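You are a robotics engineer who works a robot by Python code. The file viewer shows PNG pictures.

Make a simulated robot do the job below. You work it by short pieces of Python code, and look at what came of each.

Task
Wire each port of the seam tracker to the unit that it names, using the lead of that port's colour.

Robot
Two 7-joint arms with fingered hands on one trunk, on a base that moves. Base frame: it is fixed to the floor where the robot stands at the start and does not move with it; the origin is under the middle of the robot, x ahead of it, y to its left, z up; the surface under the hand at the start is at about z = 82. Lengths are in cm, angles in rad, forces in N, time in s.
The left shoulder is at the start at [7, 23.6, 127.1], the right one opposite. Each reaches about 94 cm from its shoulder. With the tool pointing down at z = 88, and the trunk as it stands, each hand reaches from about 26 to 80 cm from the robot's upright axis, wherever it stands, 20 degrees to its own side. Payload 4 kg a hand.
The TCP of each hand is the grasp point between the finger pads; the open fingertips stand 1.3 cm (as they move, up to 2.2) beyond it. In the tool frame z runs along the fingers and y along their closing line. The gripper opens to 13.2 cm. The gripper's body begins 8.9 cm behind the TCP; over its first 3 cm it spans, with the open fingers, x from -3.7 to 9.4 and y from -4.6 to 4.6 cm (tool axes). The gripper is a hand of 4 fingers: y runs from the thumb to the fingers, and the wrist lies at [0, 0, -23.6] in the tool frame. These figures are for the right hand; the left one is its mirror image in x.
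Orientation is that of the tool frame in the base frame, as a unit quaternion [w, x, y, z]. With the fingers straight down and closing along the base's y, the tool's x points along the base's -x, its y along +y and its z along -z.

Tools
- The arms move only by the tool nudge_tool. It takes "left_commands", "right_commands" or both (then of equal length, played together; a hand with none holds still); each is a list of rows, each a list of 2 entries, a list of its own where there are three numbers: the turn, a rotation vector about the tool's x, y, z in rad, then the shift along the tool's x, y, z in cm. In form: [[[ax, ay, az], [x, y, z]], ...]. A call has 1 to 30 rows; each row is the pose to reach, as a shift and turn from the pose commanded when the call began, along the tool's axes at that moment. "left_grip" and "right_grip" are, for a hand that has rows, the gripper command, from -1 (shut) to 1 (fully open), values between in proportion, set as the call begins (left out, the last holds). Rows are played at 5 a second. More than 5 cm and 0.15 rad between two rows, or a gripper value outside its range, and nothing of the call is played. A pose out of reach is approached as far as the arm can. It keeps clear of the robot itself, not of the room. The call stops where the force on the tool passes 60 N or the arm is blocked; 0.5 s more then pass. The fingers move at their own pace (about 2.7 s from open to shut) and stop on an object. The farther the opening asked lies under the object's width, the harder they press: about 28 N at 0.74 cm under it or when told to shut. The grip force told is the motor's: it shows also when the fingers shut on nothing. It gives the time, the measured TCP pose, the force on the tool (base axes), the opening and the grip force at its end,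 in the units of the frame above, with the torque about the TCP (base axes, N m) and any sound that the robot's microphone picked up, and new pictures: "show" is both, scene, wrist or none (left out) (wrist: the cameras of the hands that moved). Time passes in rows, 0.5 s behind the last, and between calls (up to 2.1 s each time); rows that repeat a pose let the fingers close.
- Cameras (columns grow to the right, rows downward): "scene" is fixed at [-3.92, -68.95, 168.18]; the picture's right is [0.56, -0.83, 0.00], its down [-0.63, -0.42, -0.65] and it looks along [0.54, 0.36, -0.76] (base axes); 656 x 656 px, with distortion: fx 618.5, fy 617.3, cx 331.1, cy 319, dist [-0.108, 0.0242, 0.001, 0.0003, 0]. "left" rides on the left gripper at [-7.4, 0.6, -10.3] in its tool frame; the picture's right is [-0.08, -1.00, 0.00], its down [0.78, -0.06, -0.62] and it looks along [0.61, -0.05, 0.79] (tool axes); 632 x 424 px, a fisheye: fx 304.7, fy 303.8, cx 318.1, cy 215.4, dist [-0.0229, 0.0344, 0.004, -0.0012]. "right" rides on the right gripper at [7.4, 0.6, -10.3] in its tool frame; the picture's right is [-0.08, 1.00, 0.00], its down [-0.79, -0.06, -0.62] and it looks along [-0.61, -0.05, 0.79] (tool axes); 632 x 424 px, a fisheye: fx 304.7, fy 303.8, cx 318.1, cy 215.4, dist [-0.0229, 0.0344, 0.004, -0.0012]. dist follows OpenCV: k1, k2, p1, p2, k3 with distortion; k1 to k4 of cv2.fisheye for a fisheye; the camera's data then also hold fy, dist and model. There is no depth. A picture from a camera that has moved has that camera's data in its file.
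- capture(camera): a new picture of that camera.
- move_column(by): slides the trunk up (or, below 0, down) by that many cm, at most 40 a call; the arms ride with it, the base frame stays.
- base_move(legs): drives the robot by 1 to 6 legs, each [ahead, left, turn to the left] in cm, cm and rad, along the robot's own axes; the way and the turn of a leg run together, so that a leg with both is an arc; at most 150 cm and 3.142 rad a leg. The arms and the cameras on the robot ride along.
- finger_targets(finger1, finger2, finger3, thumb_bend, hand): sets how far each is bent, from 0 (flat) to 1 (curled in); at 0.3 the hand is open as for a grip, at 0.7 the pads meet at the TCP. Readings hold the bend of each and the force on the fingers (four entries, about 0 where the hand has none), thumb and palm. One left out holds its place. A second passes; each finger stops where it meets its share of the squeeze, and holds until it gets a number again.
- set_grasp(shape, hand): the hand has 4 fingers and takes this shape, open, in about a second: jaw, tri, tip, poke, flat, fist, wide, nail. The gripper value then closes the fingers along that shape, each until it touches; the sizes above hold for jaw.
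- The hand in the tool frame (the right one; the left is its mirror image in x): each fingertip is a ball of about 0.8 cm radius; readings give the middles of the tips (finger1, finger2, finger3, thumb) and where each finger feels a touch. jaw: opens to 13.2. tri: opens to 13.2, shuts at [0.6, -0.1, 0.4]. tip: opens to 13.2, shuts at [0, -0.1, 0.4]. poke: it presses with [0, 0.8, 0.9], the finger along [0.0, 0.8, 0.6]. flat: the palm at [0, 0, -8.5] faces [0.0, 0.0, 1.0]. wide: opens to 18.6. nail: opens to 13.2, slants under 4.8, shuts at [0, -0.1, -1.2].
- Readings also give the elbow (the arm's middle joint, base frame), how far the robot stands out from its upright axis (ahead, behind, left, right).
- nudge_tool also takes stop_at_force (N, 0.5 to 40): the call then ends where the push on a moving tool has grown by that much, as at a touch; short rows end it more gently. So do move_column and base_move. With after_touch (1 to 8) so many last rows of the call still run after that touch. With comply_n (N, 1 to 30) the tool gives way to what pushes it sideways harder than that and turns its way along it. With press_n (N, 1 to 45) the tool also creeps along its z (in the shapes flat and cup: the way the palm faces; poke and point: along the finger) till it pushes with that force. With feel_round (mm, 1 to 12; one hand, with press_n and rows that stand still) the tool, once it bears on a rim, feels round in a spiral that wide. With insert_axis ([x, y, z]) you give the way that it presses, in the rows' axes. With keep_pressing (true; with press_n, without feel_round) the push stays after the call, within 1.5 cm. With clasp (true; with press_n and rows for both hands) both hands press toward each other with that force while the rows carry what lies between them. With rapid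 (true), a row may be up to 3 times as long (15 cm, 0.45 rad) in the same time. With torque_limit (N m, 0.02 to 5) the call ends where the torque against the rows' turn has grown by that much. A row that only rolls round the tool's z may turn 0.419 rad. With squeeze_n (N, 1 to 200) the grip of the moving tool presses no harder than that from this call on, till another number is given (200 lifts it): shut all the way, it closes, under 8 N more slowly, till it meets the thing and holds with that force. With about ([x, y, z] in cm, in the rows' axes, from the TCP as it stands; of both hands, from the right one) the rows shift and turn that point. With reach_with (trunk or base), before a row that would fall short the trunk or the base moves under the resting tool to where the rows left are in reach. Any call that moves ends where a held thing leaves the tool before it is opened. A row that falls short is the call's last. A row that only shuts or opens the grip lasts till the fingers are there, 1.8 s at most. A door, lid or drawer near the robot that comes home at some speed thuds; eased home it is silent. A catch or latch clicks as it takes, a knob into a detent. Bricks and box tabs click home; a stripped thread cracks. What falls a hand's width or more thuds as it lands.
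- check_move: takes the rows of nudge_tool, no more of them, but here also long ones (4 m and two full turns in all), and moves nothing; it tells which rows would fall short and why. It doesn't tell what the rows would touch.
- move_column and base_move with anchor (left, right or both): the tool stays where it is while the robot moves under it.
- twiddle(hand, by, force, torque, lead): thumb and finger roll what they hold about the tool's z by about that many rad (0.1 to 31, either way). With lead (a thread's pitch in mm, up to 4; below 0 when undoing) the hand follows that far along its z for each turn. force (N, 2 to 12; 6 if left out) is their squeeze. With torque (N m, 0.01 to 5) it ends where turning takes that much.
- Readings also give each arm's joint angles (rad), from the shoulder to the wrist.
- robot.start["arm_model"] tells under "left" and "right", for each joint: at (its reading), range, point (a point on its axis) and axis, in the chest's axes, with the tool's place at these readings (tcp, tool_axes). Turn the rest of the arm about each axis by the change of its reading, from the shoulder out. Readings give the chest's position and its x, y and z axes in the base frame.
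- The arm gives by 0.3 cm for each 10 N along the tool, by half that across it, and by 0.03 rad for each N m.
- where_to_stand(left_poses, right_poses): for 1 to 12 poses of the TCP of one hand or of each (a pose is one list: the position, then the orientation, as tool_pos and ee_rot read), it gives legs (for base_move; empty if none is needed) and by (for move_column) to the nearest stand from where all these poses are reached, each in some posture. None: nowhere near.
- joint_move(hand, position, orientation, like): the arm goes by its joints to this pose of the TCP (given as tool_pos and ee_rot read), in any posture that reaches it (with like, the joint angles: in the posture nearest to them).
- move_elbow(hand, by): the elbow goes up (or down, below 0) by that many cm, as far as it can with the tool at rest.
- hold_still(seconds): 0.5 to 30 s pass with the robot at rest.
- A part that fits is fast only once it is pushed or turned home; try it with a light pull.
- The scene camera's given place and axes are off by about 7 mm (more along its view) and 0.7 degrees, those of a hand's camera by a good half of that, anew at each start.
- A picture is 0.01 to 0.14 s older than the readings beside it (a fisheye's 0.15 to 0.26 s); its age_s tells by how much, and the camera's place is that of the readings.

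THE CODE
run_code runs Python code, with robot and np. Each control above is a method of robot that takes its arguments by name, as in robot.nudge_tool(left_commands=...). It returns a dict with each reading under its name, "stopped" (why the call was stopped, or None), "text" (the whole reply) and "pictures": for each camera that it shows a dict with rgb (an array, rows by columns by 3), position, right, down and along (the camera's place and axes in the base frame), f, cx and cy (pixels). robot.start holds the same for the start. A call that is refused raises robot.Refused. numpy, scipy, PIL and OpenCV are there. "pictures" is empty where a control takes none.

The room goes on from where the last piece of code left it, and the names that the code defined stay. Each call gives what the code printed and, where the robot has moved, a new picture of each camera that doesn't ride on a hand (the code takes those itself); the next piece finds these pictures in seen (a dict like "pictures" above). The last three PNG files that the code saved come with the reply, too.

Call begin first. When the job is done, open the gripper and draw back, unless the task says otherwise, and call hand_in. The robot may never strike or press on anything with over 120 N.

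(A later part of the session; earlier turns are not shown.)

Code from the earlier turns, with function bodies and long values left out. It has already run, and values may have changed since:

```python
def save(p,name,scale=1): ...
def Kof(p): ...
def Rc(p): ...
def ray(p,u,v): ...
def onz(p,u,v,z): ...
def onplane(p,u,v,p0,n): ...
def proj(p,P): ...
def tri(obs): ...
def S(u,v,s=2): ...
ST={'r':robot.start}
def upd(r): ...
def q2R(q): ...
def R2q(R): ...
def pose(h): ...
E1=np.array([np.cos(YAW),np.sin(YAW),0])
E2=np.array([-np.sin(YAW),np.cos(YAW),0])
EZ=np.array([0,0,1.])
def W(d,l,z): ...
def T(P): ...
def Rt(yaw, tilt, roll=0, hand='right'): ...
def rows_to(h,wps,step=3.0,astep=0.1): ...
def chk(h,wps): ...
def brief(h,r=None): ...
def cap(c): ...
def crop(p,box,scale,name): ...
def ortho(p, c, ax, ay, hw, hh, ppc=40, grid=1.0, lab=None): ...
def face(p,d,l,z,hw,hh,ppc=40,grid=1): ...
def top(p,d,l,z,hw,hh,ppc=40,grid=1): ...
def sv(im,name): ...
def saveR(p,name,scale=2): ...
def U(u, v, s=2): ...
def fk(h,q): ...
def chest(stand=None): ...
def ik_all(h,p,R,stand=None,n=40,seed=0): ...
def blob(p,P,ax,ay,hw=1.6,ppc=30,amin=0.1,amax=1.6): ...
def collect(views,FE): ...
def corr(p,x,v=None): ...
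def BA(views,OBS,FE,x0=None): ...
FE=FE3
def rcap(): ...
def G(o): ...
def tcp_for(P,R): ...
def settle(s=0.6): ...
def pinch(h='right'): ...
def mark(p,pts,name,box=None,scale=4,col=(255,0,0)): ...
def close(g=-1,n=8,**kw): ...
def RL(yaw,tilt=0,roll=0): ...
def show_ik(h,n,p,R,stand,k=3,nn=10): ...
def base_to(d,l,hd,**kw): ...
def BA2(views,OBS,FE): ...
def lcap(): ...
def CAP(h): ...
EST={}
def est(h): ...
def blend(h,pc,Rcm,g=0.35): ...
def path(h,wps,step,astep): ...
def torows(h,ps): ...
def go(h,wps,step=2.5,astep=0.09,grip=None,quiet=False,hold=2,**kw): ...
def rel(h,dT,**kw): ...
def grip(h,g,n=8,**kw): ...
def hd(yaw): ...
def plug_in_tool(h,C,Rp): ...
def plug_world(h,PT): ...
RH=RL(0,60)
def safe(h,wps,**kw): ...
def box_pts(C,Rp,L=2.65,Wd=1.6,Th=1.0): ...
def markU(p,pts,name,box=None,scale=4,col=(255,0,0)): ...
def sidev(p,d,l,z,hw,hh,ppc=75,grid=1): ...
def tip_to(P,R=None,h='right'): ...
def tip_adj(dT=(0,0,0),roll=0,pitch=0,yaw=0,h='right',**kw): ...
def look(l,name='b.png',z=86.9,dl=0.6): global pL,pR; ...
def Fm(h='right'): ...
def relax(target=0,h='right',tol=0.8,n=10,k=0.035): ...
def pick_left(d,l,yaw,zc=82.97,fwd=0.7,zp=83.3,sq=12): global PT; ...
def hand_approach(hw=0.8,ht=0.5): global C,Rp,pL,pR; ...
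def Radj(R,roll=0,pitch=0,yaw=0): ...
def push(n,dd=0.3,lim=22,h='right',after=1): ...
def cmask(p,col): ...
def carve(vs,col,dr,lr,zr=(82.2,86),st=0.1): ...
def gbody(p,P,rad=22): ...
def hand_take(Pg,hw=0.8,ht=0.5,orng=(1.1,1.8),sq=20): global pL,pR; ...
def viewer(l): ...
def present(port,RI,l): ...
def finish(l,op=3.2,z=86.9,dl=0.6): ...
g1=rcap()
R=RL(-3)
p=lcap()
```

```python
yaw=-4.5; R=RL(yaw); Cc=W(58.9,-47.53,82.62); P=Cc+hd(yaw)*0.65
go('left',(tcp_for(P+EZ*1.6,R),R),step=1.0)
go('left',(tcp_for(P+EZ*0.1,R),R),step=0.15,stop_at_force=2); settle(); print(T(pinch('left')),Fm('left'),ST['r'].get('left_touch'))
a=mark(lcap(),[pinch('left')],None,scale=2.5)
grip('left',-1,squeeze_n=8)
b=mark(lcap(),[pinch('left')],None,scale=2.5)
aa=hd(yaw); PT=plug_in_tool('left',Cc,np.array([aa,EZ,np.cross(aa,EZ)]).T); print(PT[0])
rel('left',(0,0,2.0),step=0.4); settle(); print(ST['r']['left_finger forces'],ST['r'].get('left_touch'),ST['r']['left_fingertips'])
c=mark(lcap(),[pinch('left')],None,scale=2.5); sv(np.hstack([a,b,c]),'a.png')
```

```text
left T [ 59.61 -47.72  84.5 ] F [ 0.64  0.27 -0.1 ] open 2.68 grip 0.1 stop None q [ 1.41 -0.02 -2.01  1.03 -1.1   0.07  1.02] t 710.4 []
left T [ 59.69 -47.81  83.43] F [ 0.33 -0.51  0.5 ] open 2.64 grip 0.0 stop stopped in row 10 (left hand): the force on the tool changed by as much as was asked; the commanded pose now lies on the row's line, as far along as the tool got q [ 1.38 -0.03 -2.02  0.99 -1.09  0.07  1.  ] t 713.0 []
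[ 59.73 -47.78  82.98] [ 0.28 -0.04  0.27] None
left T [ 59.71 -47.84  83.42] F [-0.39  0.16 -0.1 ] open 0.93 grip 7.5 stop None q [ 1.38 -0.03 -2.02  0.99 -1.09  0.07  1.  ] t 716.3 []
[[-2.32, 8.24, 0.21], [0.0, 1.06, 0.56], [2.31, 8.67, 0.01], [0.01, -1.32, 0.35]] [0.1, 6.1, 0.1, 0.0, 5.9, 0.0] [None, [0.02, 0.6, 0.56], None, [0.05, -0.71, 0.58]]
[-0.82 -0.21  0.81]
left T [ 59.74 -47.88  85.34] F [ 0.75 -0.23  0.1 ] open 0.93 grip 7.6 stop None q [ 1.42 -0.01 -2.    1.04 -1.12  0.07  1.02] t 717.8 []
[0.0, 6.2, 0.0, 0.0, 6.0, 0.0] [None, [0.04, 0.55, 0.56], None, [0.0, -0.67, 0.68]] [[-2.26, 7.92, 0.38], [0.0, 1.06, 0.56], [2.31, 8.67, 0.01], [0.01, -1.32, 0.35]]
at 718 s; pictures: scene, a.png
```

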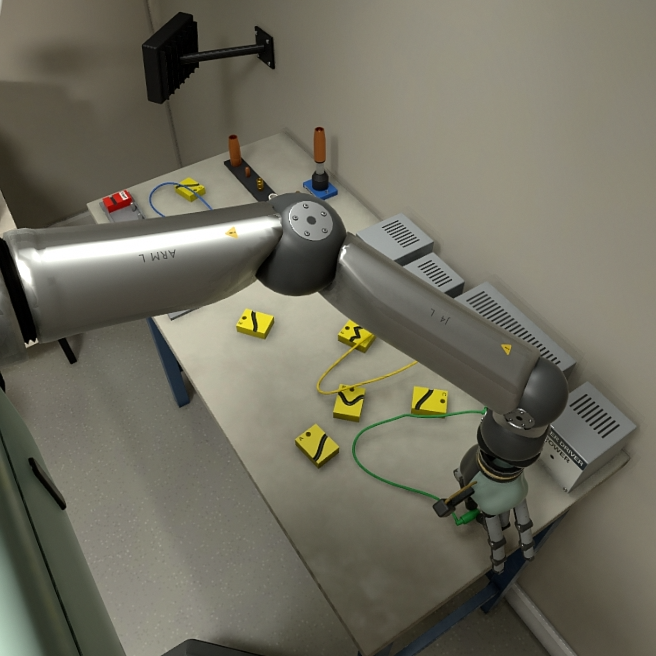

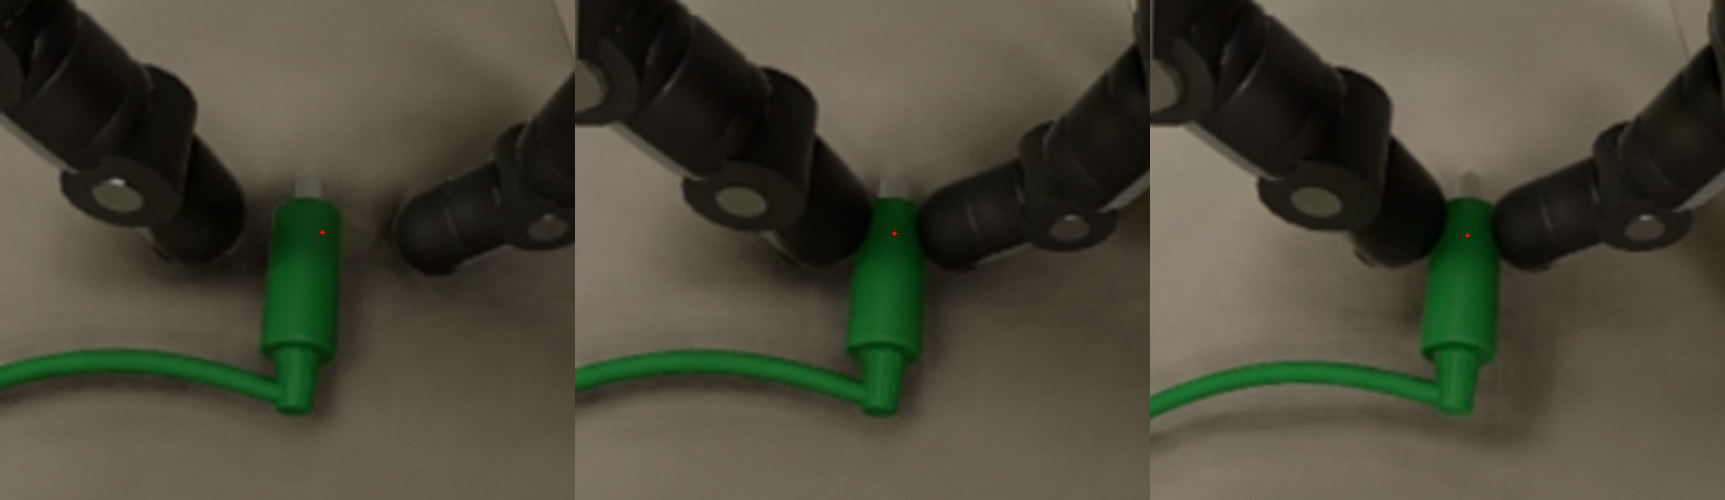

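```python
PT=(np.array([-0.8,-0.08,0.81]),PT[1])
H=W(61,-47,97); R2=RL(0,0,-90)
safe('left',[(W(59,-47,91),RL(0,0,-20)),(H-R2@PT[0],R2)],step=1.0,astep=0.07); settle(); print(ST['r']['left_finger forces'],ST['r'].get('left_touch'))
safe('right',(W(57,-70,104),RL(0,52)))
hand_approach(hw=0.0,ht=-0.07)
```

```text
left T [ 61.71 -46.09  96.96] F [ 0.12  0.49 -1.  ] open 0.88 grip 8.2 stop None q [ 0.9   0.54 -1.43  1.03 -0.27  1.07  0.73] t 723.7 []
[0.1, 5.9, 0.1, 0.0, 5.7, 0.1] [None, [-0.05, 0.55, 0.63], None, [0.0, -0.61, 0.6]]
right T [ 56.81 -70.09 104.27] F [ 0.09  0.8  -0.2 ] open 2.84 grip 0.2 stop None q [ 1.33  1.12 -1.74  2.35 -0.65 -1.12 -2.47] t 726.5 []
C [ 60.97 -46.97  96.96]
right T [ 55.48 -47.41  99.65] F [-0.16  0.37  0.3 ] open 2.89 grip 0.0 stop None q [ 1.11  0.41 -1.8   2.05 -0.33 -1.65 -2.6 ] t 737.4 []
at 738 s; pictures: scene, a.png, b.png
```

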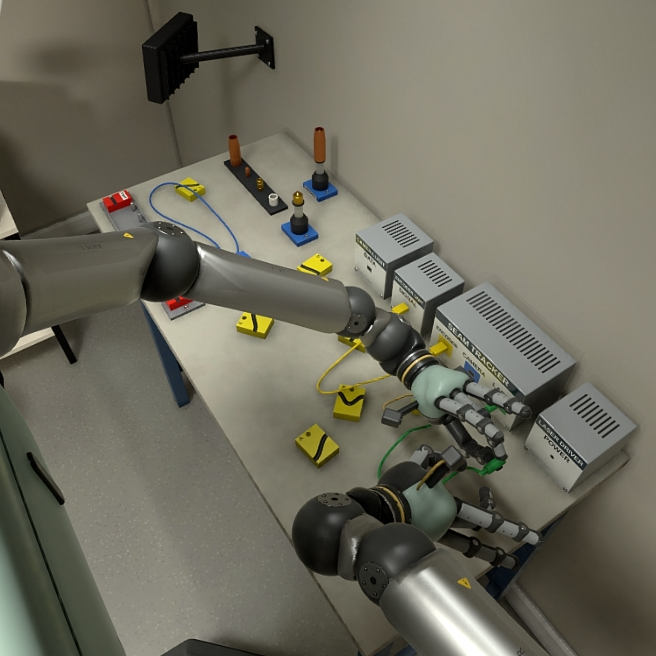

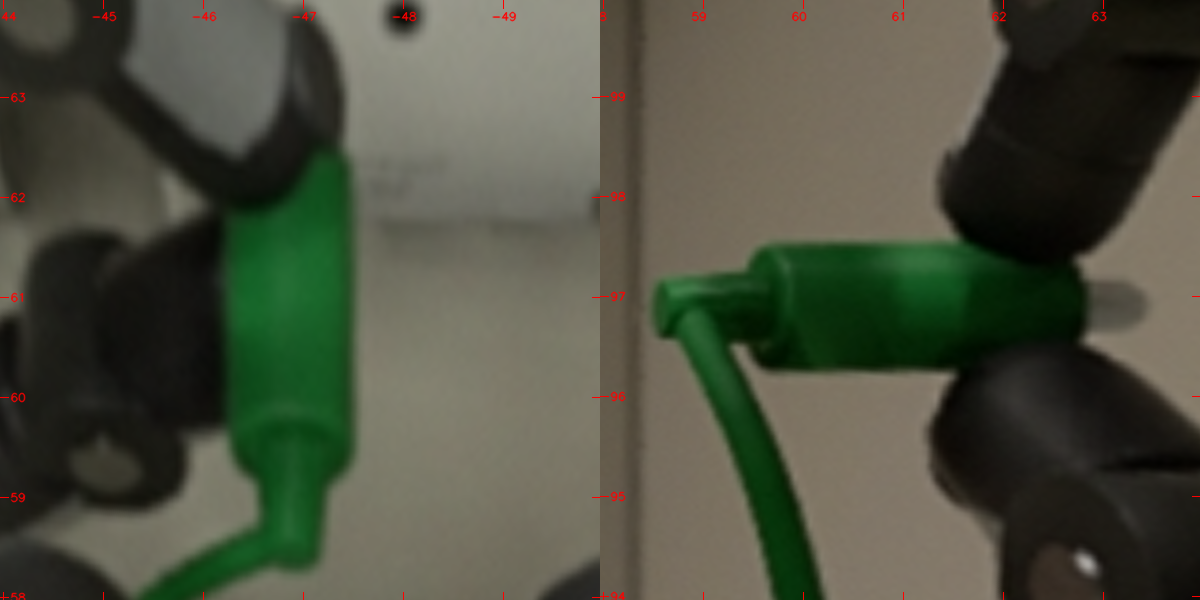

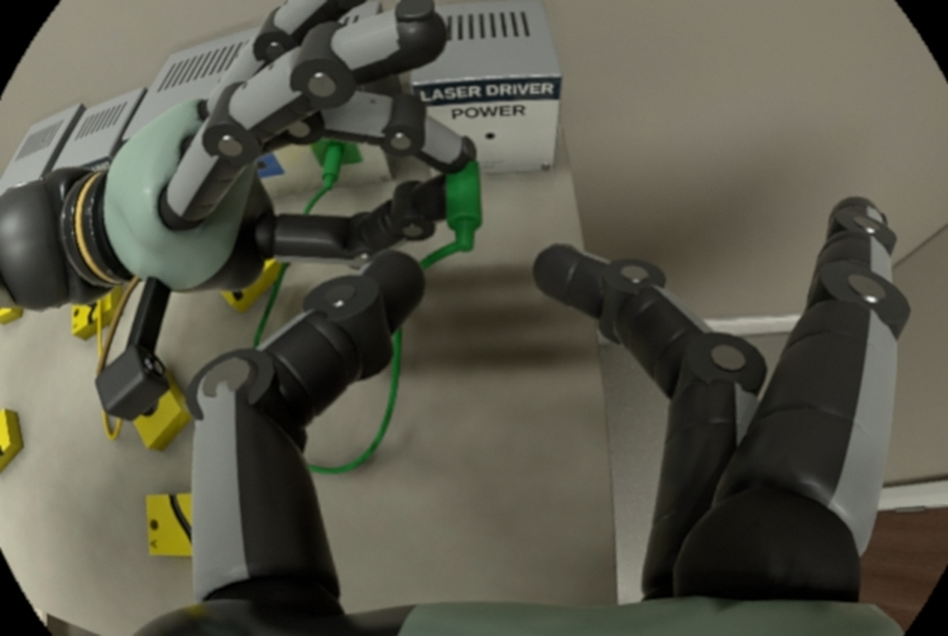

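```python
hand_take(W(60.28,-46.9,96.92),hw=0,ht=-0.07,orng=(0.6,1.3))
```

```text
right T [ 59.94 -46.83  96.94] F [ 0.52 -0.21 -0.4 ] open 2.89 grip 0.1 stop None q [ 1.18  0.35 -1.88  1.89 -0.33 -1.51 -2.52] t 741.4 []
[ 60.35 -46.73  96.73] [0.0, 0.1, 0.0, 0.0, 0.0, 0.1] [0.1, 5.9, 0.0, 0.0, 5.6, 0.0]
right T [ 59.98 -46.9   96.87] F [0.96 0.3  0.1 ] open 0.68 grip 19.6 stop None q [ 1.18  0.35 -1.87  1.89 -0.33 -1.51 -2.52] t 745.2 []
[[2.29, 8.35, 0.24], [-0.06, 1.14, 0.49], [-2.32, 7.82, 0.39], [-0.02, -1.23, 0.29]] [0.1, 16.8, 0.0, 0.0, 17.3, 0.0] [None, [0.24, 0.71, 0.44], None, [0.14, -0.67, 0.38]]
[0.1, 6.8, 0.0, 0.1, 5.3, 0.0] [ 0.21 -1.    1.2 ]
left T [ 61.78 -45.89  96.98] F [-0.24 -0.21 -0.3 ] open 3.74 grip 0.0 stop None q [ 0.9   0.54 -1.43  1.02 -0.27  1.08  0.73] t 748.8 []
[[-2.33, 10.06, -0.98], [-0.04, 2.75, 0.48], [2.4, 10.12, -1.02], [0.0, -2.78, 0.28]] [0.0, 0.0, 0.1, 0.0, 0.1, 0.1] None
left T [ 63.34 -41.53  97.11] F [ 0.18 -0.68 -0.7 ] open 3.74 grip 0.1 stop None q [ 0.93  0.55 -1.46  0.91 -0.28  1.2   0.72] t 751.3 []
[0.0, 17.2, 0.0, 0.1, 17.6, 0.0] [None, [0.16, 0.66, 0.34], None, [0.08, -0.53, 0.32]]
at 753 s; pictures: scene, a.png, b.png
```

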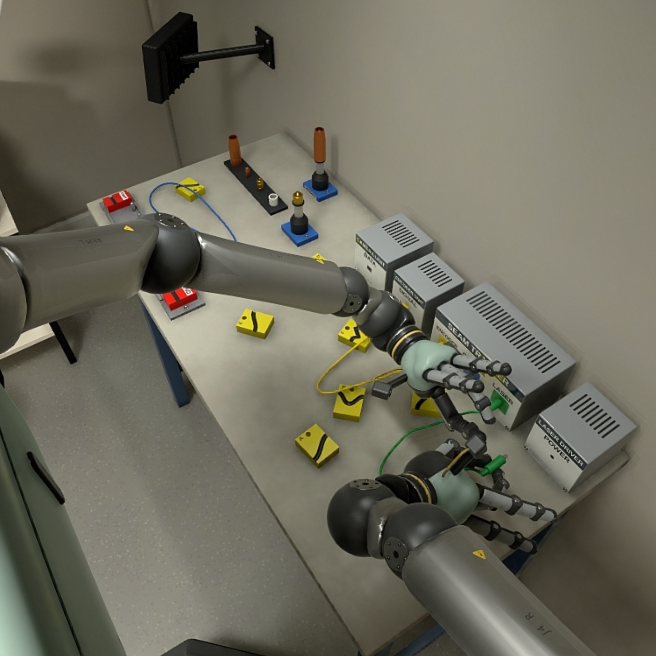

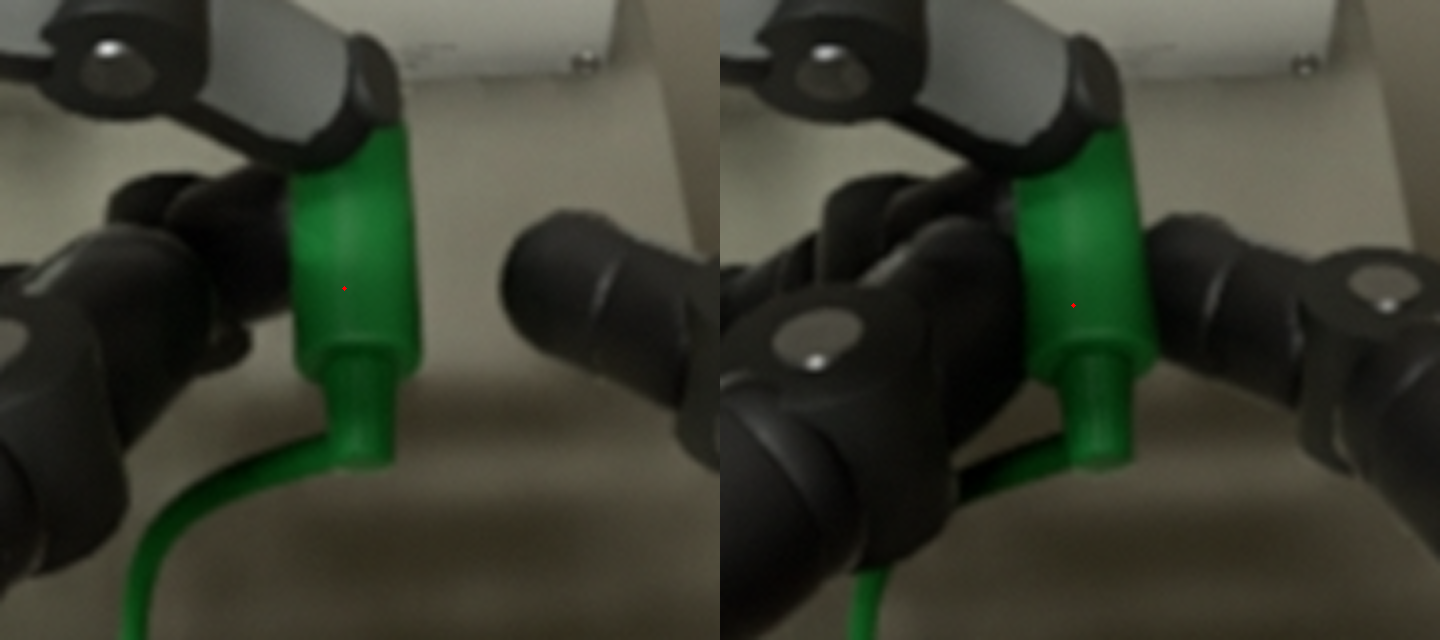

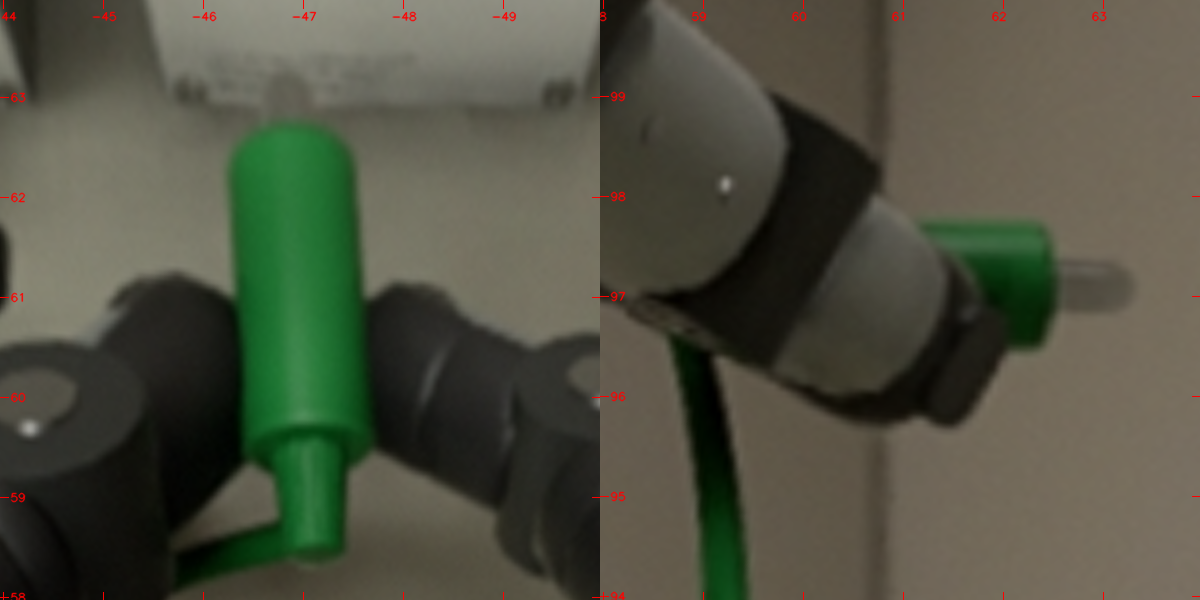

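```python
P=W(61.75,-46.92,97.1)
go('left',(tcp_for(P+W(0.3,2,0),R2),R2),step=0.8,grip=G(3.0),stop_at_force=3)
go('left',(tcp_for(P,R2),R2),step=0.4,stop_at_force=2.5); settle(); print(T(pinch('left')),ST['r']['left_finger forces'])
r=grip('left',-1,n=10,squeeze_n=10); print(r['right_finger forces'])
a=markU(rcap(),[pinch()],None,box=(230,110,410,270),scale=4)
if r['left_finger forces'][1]>5 and r['left_opening']>0.6:
    grip('right',G(2.6),n=7); rel('right',(0,0,0.33),step=0.2); settle()
    pR=rcap(); pL=lcap(); b=markU(pR,[pinch()],None,box=(230,110,410,270),scale=4); sv(np.hstack([a,b]),'a.png'); print(T(pinch()),T(pinch('left')))
```

```text
left T [ 61.99 -44.29  97.4 ] F [-0.03  0.32 -0.7 ] open 3.09 grip 0.0 stop None q [ 0.9   0.56 -1.43  1.02 -0.28  1.1   0.72] t 755.0 []
left T [ 61.75 -46.39  97.15] F [-0.3  0.2  0.4] open 3.09 grip 0.1 stop None q [ 0.89  0.53 -1.41  1.02 -0.28  1.07  0.72] t 756.9 []
[ 61.76 -46.8   96.95] [0.1, 0.1, 0.1, 0.0, 0.0, 0.1]
left T [ 61.75 -46.39  97.15] F [-0.13 -0.71 -0.5 ] open 0.91 grip 9.9 stop None q [ 0.89  0.53 -1.41  1.02 -0.28  1.07  0.72] t 760.6 []
[[-2.25, 7.71, 0.41], [-0.02, 1.24, 0.49], [2.33, 7.76, 0.31], [-0.1, -1.36, 0.32]] [0.0, 9.6, 0.1, 0.1, 9.1, 0.1] [None, [-0.04, 0.64, 0.41], None, [0.0, -0.6, 0.34]]
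[0.0, 17.2, 0.0, 0.1, 18.0, 0.0]
right T [ 59.95 -46.9   96.91] F [-1.07 -0.56  1.4 ] open 2.7 grip 0.1 stop None q [ 1.18  0.35 -1.87  1.89 -0.33 -1.51 -2.52] t 763.5 []
[[2.29, 10.06, -1.06], [-0.01, 2.04, 0.46], [-2.29, 9.79, -0.83], [-0.01, -2.3, 0.23]] [0.0, 0.1, 0.0, 0.0, 0.1, 0.0] None
right T [ 60.02 -46.82  97.35] F [0.72 0.09 0.  ] open 2.7 grip 0.1 stop None q [ 1.18  0.36 -1.86  1.9  -0.34 -1.51 -2.53] t 764.3 []
[ 60.32 -46.68  97.17] [ 61.69 -46.78  97.08]
at 765 s; pictures: scene, a.png
```

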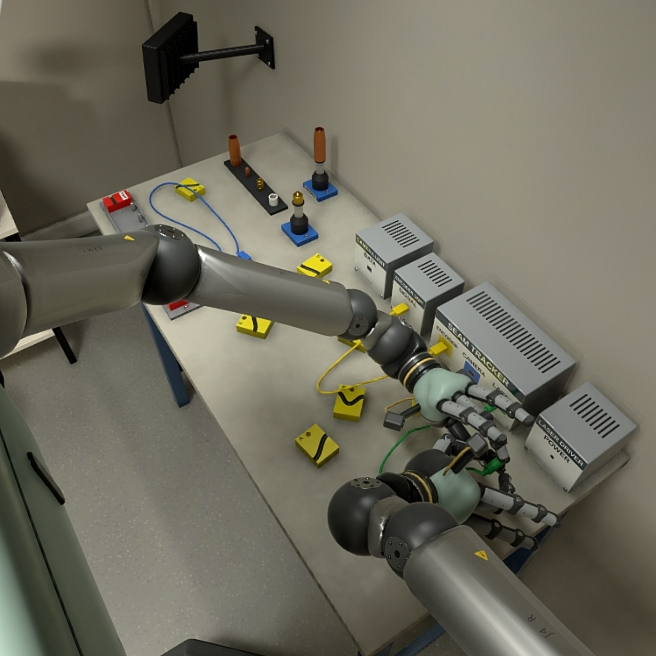

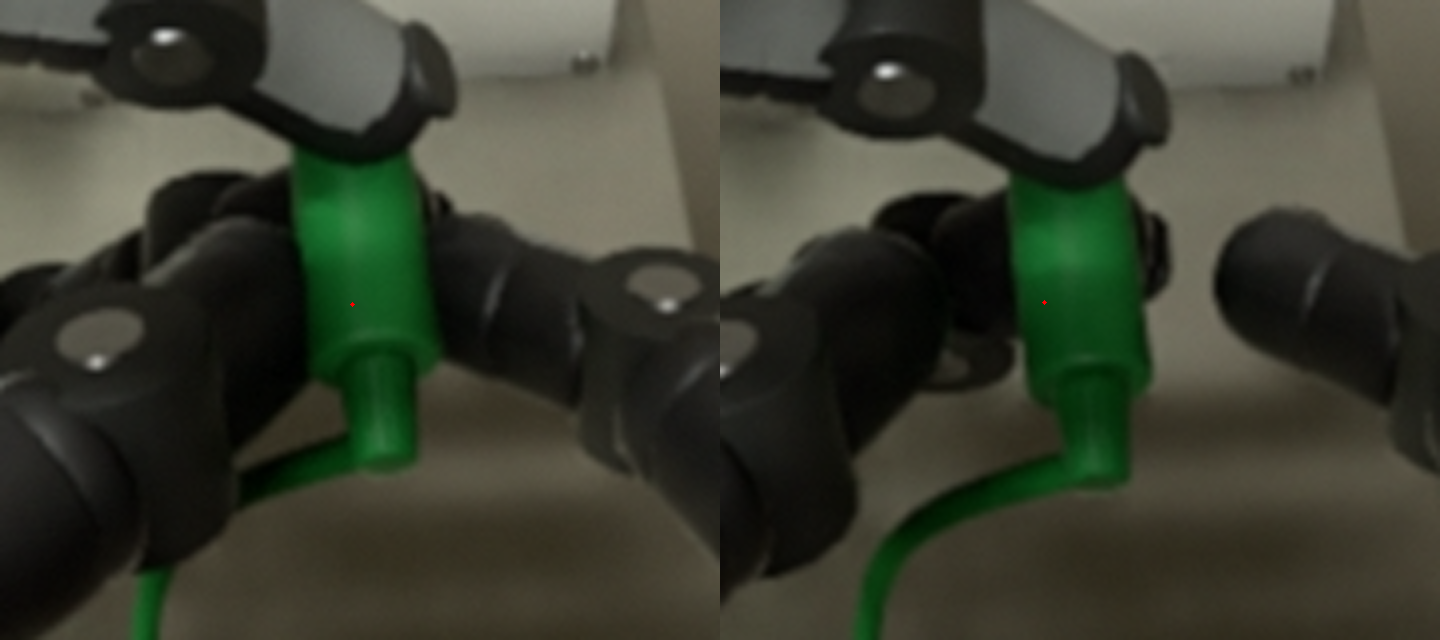

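```python
rel('right',(0.03,-0.12,0),step=0.2)
r=grip('right',-1,n=10,squeeze_n=20); t=r['right_touch']
assert r['right_finger forces'][1]>12 and abs(t[1][0])<0.2
grip('left',G(3.8),n=8); rel('left',(1.5,4.5,0),step=0.8,stop_at_force=4)
r=upd(robot.finger_targets(finger1=0,finger3=0,hand='right')); settle(1.0); print(ST['r']['right_finger forces'],ST['r'].get('right_touch'))
pR=rcap(); pL=lcap()
sv(np.hstack([top(pR,61,-47,97.05,3,3,100),sidev(pL,61,-46.9,97,3,3,100)]),'b.png')
```

```text
right T [ 59.88 -46.87  97.51] F [-0.11 -0.26 -0.4 ] open 2.7 grip 0.0 stop None q [ 1.18  0.36 -1.86  1.9  -0.34 -1.51 -2.53] t 765.8 []
right T [ 59.93 -46.88  97.5 ] F [ 1.41 -1.03  0.6 ] open 0.98 grip 20.0 stop None q [ 1.18  0.36 -1.86  1.9  -0.34 -1.51 -2.53] t 769.0 []
[[2.29, 7.78, 0.36], [-0.02, 1.03, 0.56], [-2.3, 7.69, 0.3], [0.04, -1.33, 0.27]] [0.1, 17.7, 0.0, 0.1, 17.3, 0.0] [None, [-0.02, 0.52, 0.41], None, [-0.01, -0.67, 0.34]]
left T [ 61.75 -46.37  97.14] F [-0.39  0.16 -0.6 ] open 3.71 grip 0.0 stop None q [ 0.89  0.53 -1.41  1.02 -0.28  1.07  0.72] t 772.0 []
[[-2.32, 9.8, -0.76], [-0.06, 2.61, 0.69], [2.33, 10.24, -1.22], [0.03, -2.96, 0.38]] [0.0, 0.0, 0.0, 0.1, 0.1, 0.0] None
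left T [ 63.34 -41.97  97.19] F [ 0.04 -0.09 -0.8 ] open 3.71 grip 0.1 stop None q [ 0.92  0.55 -1.44  0.92 -0.3   1.19  0.71] t 774.5 []
[0.0, 17.5, 0.0, 0.1, 17.5, 0.0] [None, [-0.07, 0.51, 0.38], None, [-0.01, -0.67, 0.27]]
at 777 s; pictures: scene, b.png
```

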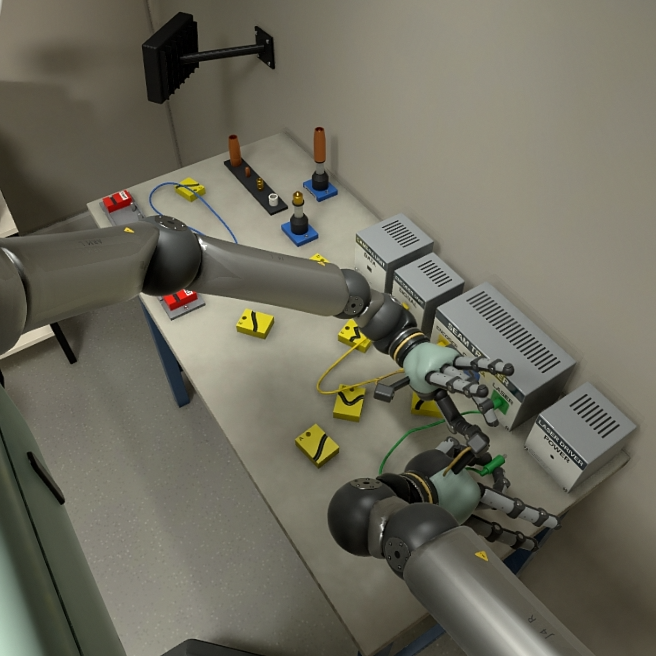

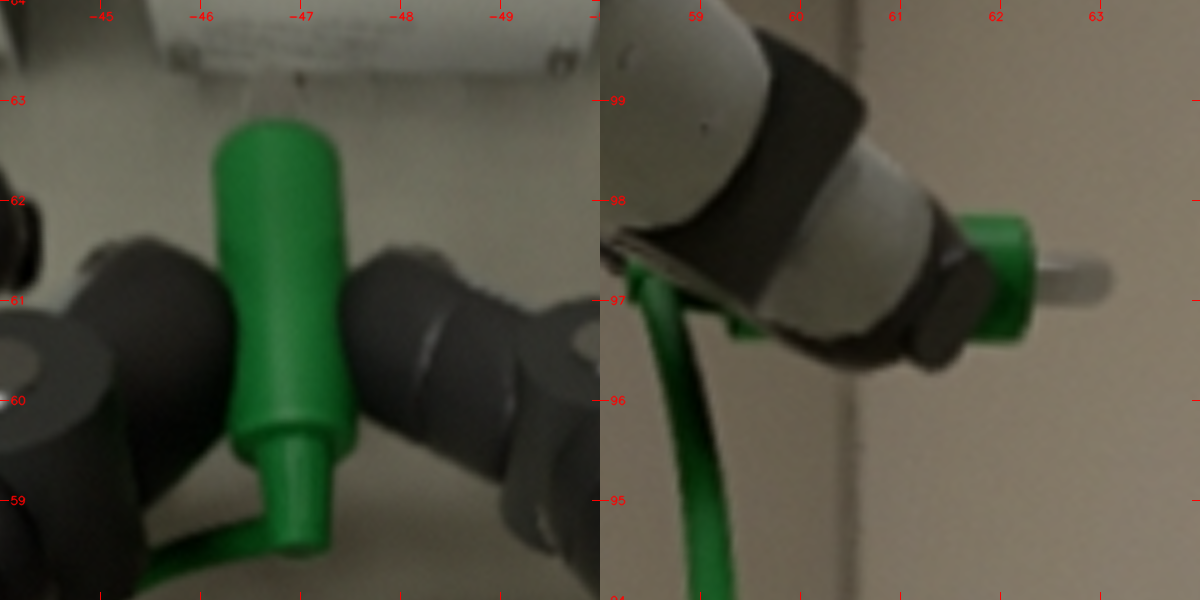

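```python
TIP=plug_in_tool('right',W(63.22,-46.7,97.22),np.array([E1,E2,EZ]).T); print(TIP[0])
viewer(-47.9)
present(FE['laser'],Radj(RH,yaw=-3.8),-47.9)
look(-47.9,'b.png',z=86.68,dl=0); save(pR,'a.png',2)
```

```text
[ 1.45 -0.22  2.94]
left T [ 65.06 -27.72  97.46] F [ 0.41  0.83 -0.2 ] open 9.07 grip 0.0 stop None q [ 1.78  0.62 -2.24  1.41 -0.71  0.48 -0.57] t 782.4 []
right T [ 70.15 -47.84  86.95] F [-0.62 -0.59  0.  ] open 10.42 grip 17.8 stop None q [ 1.17  0.17 -2.05  1.35 -0.14 -1.19 -2.51] t 788.9 []
left T [ 66.03 -31.42  96.07] F [ 0.09 -0.72 -0.7 ] open 9.07 grip 0.0 stop None q [ 1.67  0.61 -2.15  1.36 -0.65  0.48 -0.57] t 791.1 []
right T [ 70.66 -47.84  86.93] F [0.23 0.75 0.9 ] open 10.42 grip 17.5 stop None q [ 1.17  0.17 -2.04  1.32 -0.14 -1.17 -2.51] t 793.1 []
at 794 s; pictures: scene, b.png, a.png
```

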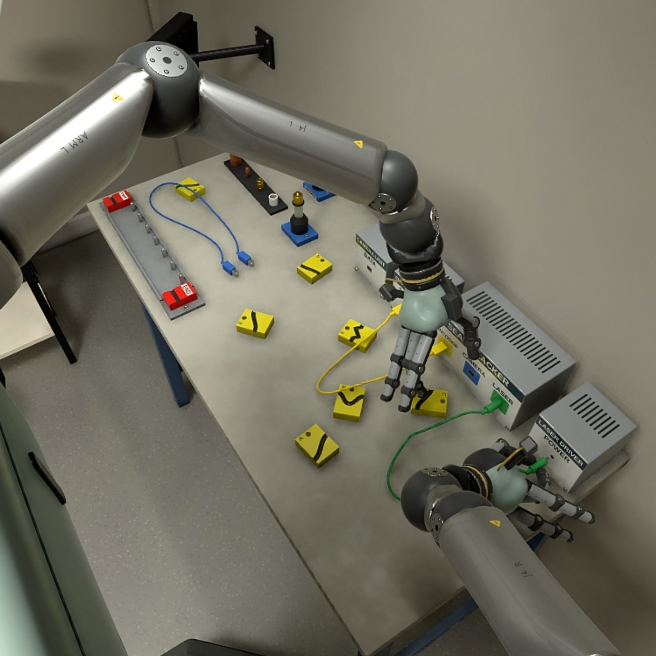

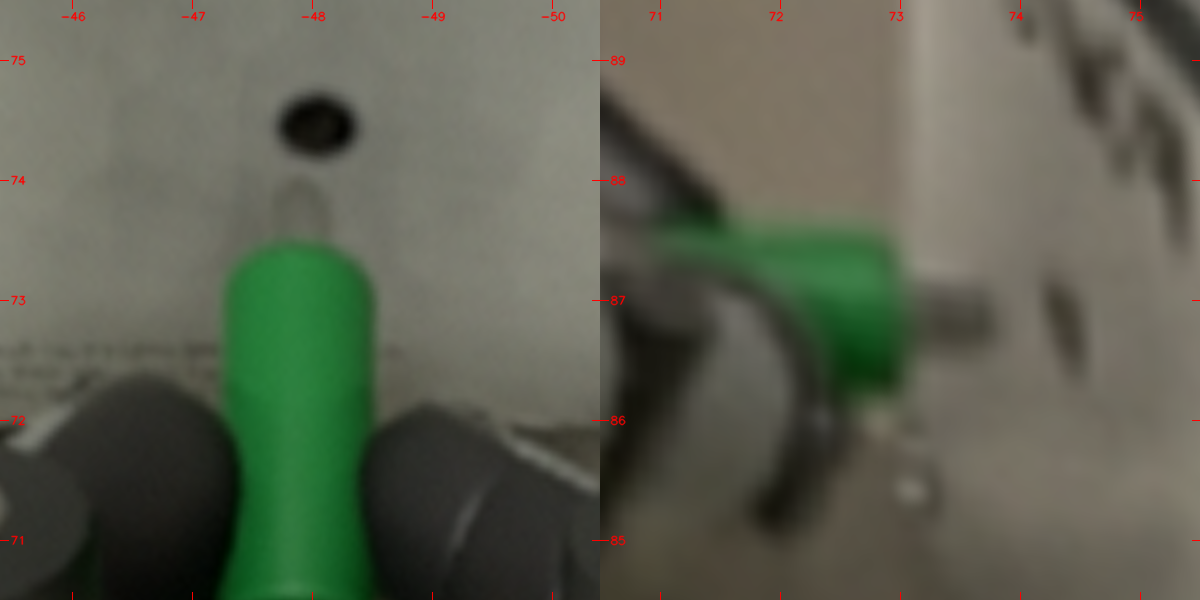

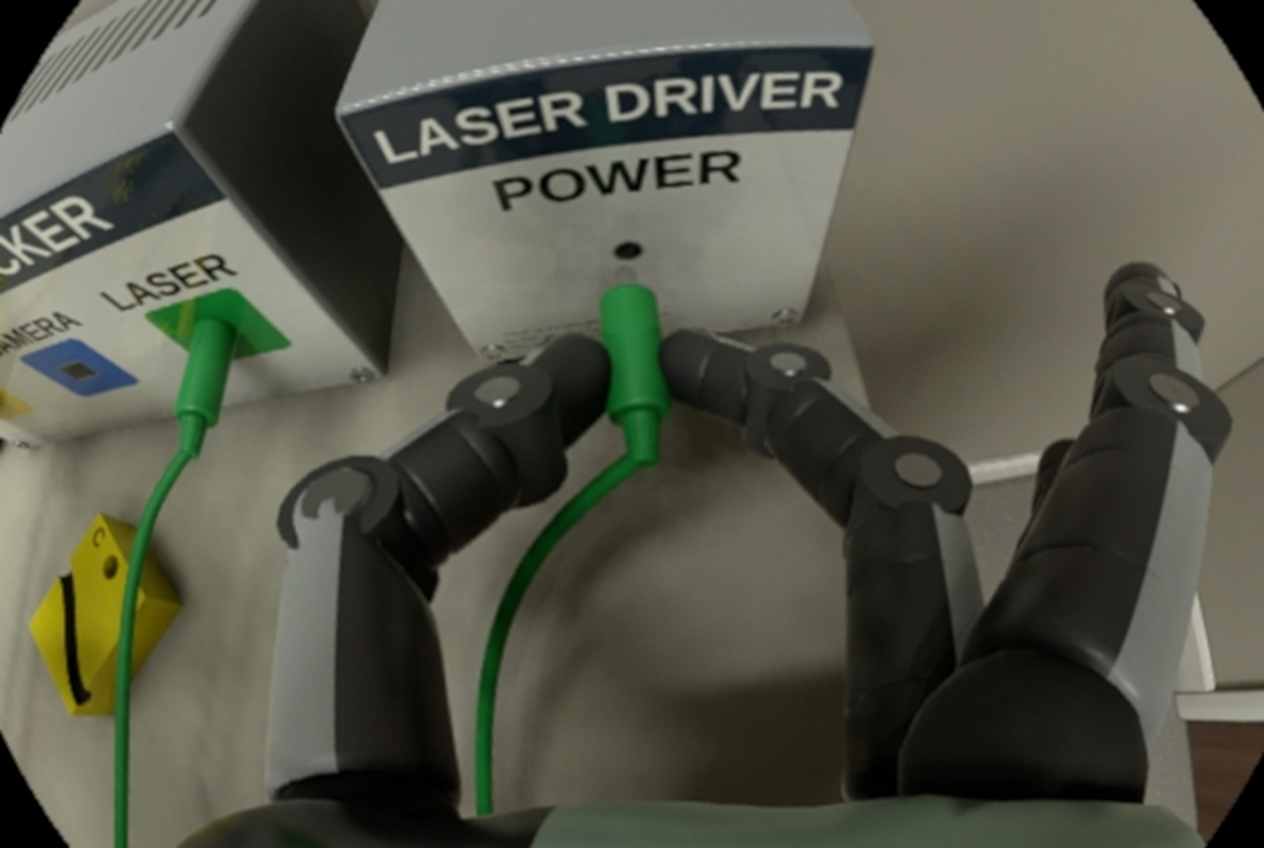

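```python
tip_adj((0.3,-0.14,-0.15),step=0.15); settle(); look(-47.9,'a.png',z=86.68,dl=0)
tip_adj((0.9,0,0),step=0.1,stop_at_force=4); settle(); print(T(plug_world('right',TIP)[0]),Fm()); look(-47.9,'b.png',z=86.68,dl=0)
```

```text
right T [ 70.86 -47.99  86.82] F [ 0.85 -0.73  0.4 ] open 10.42 grip 17.9 stop None q [ 1.17  0.17 -2.05  1.32 -0.14 -1.16 -2.51] t 794.8 []
right T [ 71.59 -48.07  86.74] F [-1.34 -0.68 -0.8 ] open 10.39 grip 18.1 stop stopped in row 9 (right hand): the force on the tool changed by as much as was asked; the commanded pose now lies on the row's line, as far along as the tool got q [ 1.17  0.16 -2.04  1.29 -0.14 -1.14 -2.51] t 797.7 []
[ 74.87 -48.06  86.53] [-1.84 -0.54  0.2 ]
at 798 s; pictures: scene, a.png, b.png
```

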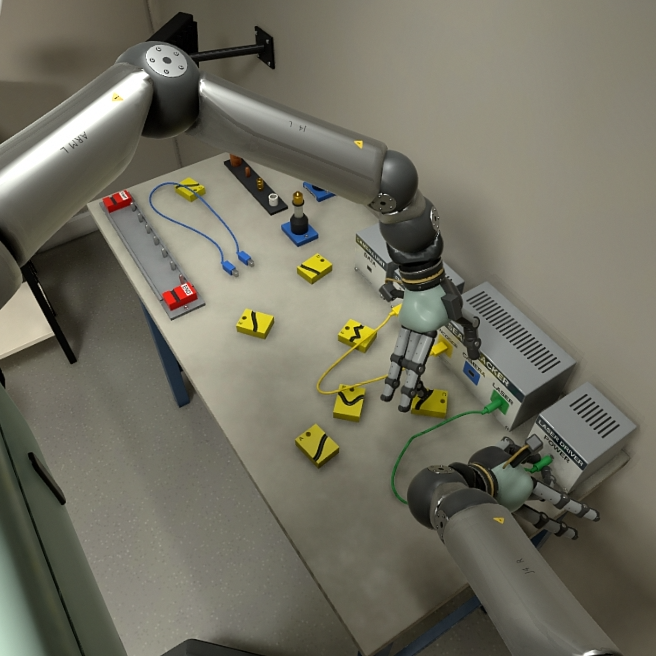

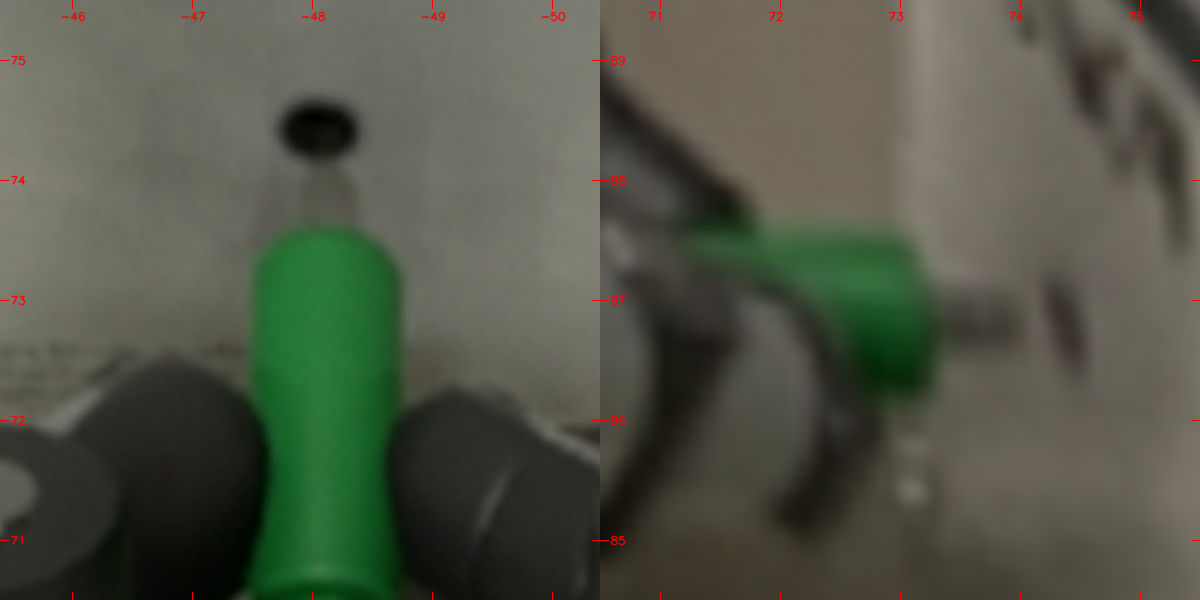

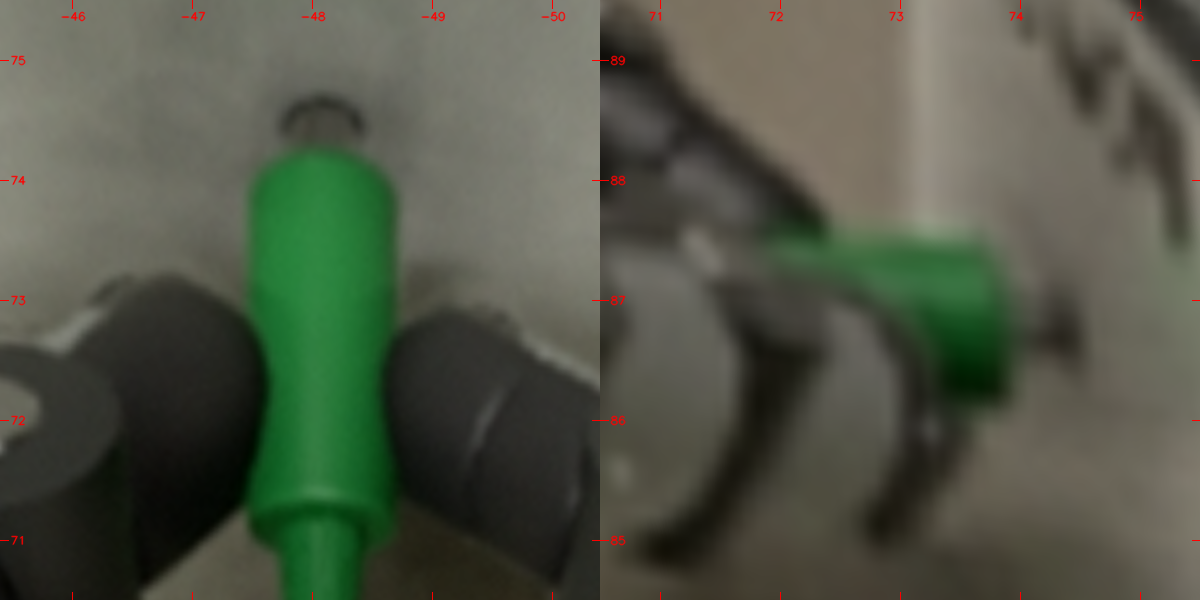

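```python
s=push(7,lim=16)
look(-47.9,'a.png',z=86.68,dl=0)
if s is not None:
    finish(-47.9,op=2.8,z=86.68,dl=0)
```

```text
tcp [ 71.71 -48.07  86.76] F [-5.8  -0.54  0.25] [0.0, 18.7, 0.1, 0.0, 18.3, 0.0] None None
tcp [ 71.8  -48.02  86.77] F [-6.87 -0.51  0.61] [0.0, 19.1, 0.0, 0.1, 18.6, 0.0] None None
tcp [ 71.84 -48.06  86.68] F [-10.48  -0.6    0.03] [0.0, 20.2, 0.0, 0.0, 19.4, 0.1] None None
tcp [ 72.25 -48.17  86.66] F [-8.6  -0.64  0.69] [0.0, 20.1, 0.0, 0.1, 20.0, 0.0] snap None
tcp [ 72.48 -48.03  86.68] F [-12.67  -0.96   2.06] [0.0, 20.9, 0.0, 0.0, 20.1, 0.0] None None
  F [-9.13 -0.03  0.36] tcp [ 72.42 -48.07  86.73] None
  F [-5.    0.43  0.48] tcp [ 72.38 -48.09  86.73] None
  F [1.31 1.03 0.28] tcp [ 72.37 -48.02  86.73] None
  F [2.1  1.24 2.4 ] tcp [ 72.24 -47.95  86.68] None
  F [2.87 0.74 1.64] tcp [ 72.23 -47.95  86.68] None
  F [ 1.63 -0.44 -0.03] tcp [ 72.26 -48.2   86.84] None
  F [ 3.23 -0.3   0.27] tcp [ 72.26 -48.2   86.84] None
  F [-0.13 -0.88  0.14] tcp [ 72.28 -48.21  86.88] None
right T [ 72.29 -48.01  86.72] F [ 0.35 -0.07 -0.8 ] open 2.86 grip 0.1 stop None q [ 1.17  0.15 -2.04  1.27 -0.15 -1.13 -2.5 ] t 819.0 []
[[2.27, 10.19, -1.16], [0.01, 2.22, 0.48], [-2.27, 10.03, -1.18], [-0.02, -2.43, 0.29]] [0.1, 0.0, 0.0, 0.0, 0.1, 0.1] None
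right T [ 69.13 -48.06  89.66] F [0.09 0.04 0.5 ] open 2.85 grip 0.0 stop None q [ 1.2   0.22 -2.    1.46 -0.21 -1.25 -2.49] t 821.4 []
at 822 s; pictures: scene, a.png, b.png
```

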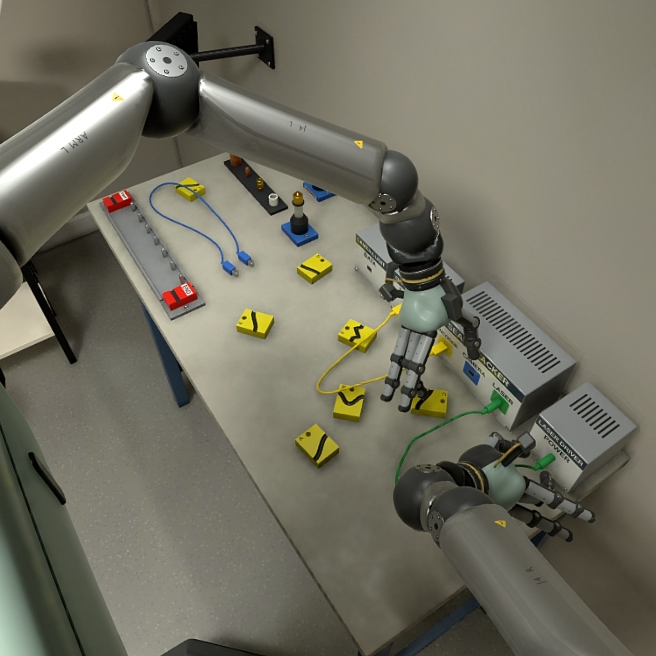

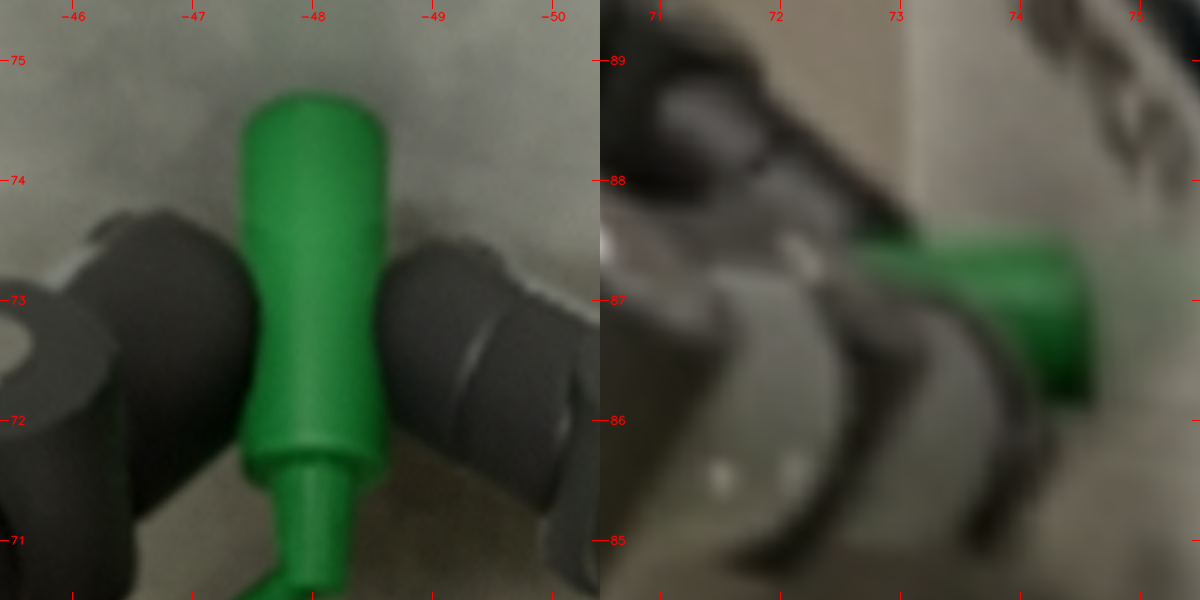

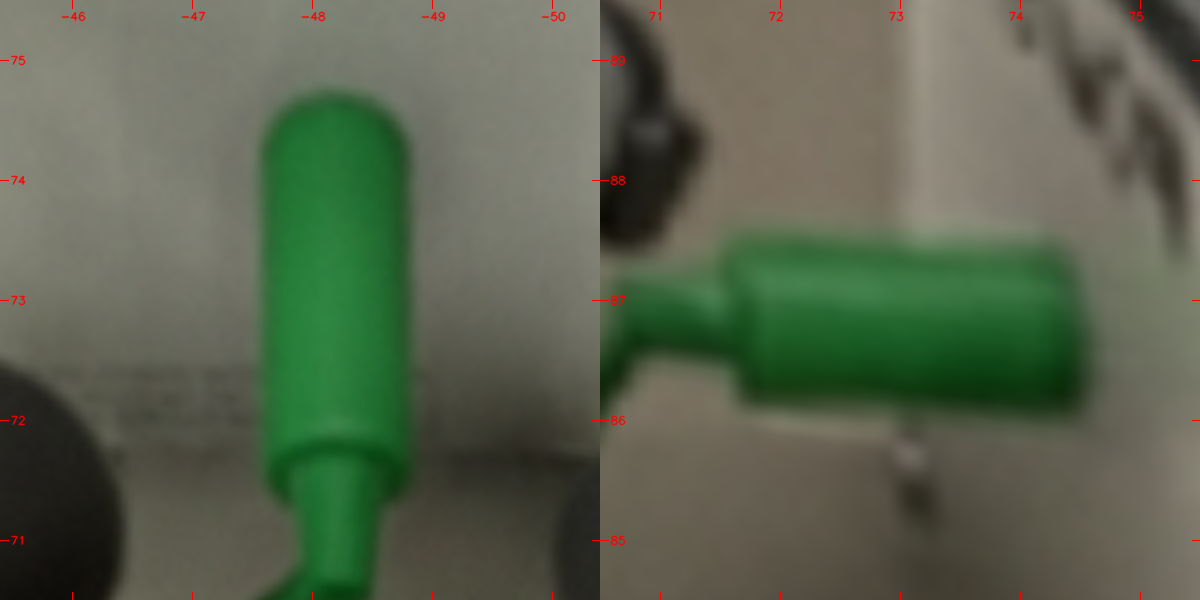

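```python
safe('right',[(W(64,-52,97),RH),(W(58,-66,104),RL(0,50)),(W(58,-76,107),RL(0,45))],step=2.5)
safe('left',[(W(56,-28,104),RL(-70,5))],grip=G(2.6))
base_to(2,-2,0); EST.clear(); brief('left'); brief('right'); print(T(ST['r']['left_elbow']))
R=RL(-78)
safe('left',[(tcp_for(W(57.6,18.2,88),R),R)]); settle(1.0)
p=lcap(); saveR(p,'a.png'); sv(top(p,55.8,18.2,83.7,4,4,90),'b.png'); s2=cap('scene'); sv(top(s2,58,30,82.2,28,24,16,5),'c.png')
```

```text
right T [ 58.12 -75.89 107.09] F [-0.01  0.54  0.5 ] open 2.85 grip 0.1 stop None q [ 0.73  1.14 -0.76  2.29 -1.24 -0.85 -2.41] t 826.4 []
left T [ 55.83 -28.24 103.82] F [0.46 0.96 0.  ] open 2.6 grip 0.0 stop None q [ 1.95  0.65 -2.14  1.84 -1.09  0.21 -0.05] t 829.1 []
base [ 1.52 -1.93] 0.08168819476707019 None 135.63
left T [ 54.74  17.09 103.75] F [ 0.    0.76 -0.3 ] open 2.6 grip 0.1 stop None q [ 1.96  0.65 -2.14  1.84 -1.09  0.21 -0.05] t 832.3 []
right T [ 56.96 -30.54 106.96] F [0.38 0.38 0.  ] open 2.85 grip 0.1 stop None q [ 0.73  1.14 -0.76  2.29 -1.23 -0.85 -2.41] t 832.3 []
[ 36.46  40.34 145.32]
left T [57.25 18.02 88.51] F [0.2  1.06 0.3 ] open 2.6 grip 0.1 stop None q [ 1.64  0.48 -2.21  1.51 -0.96  0.09 -0.33] t 834.3 []
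at 835 s; pictures: scene, a.png, b.png, c.png
```

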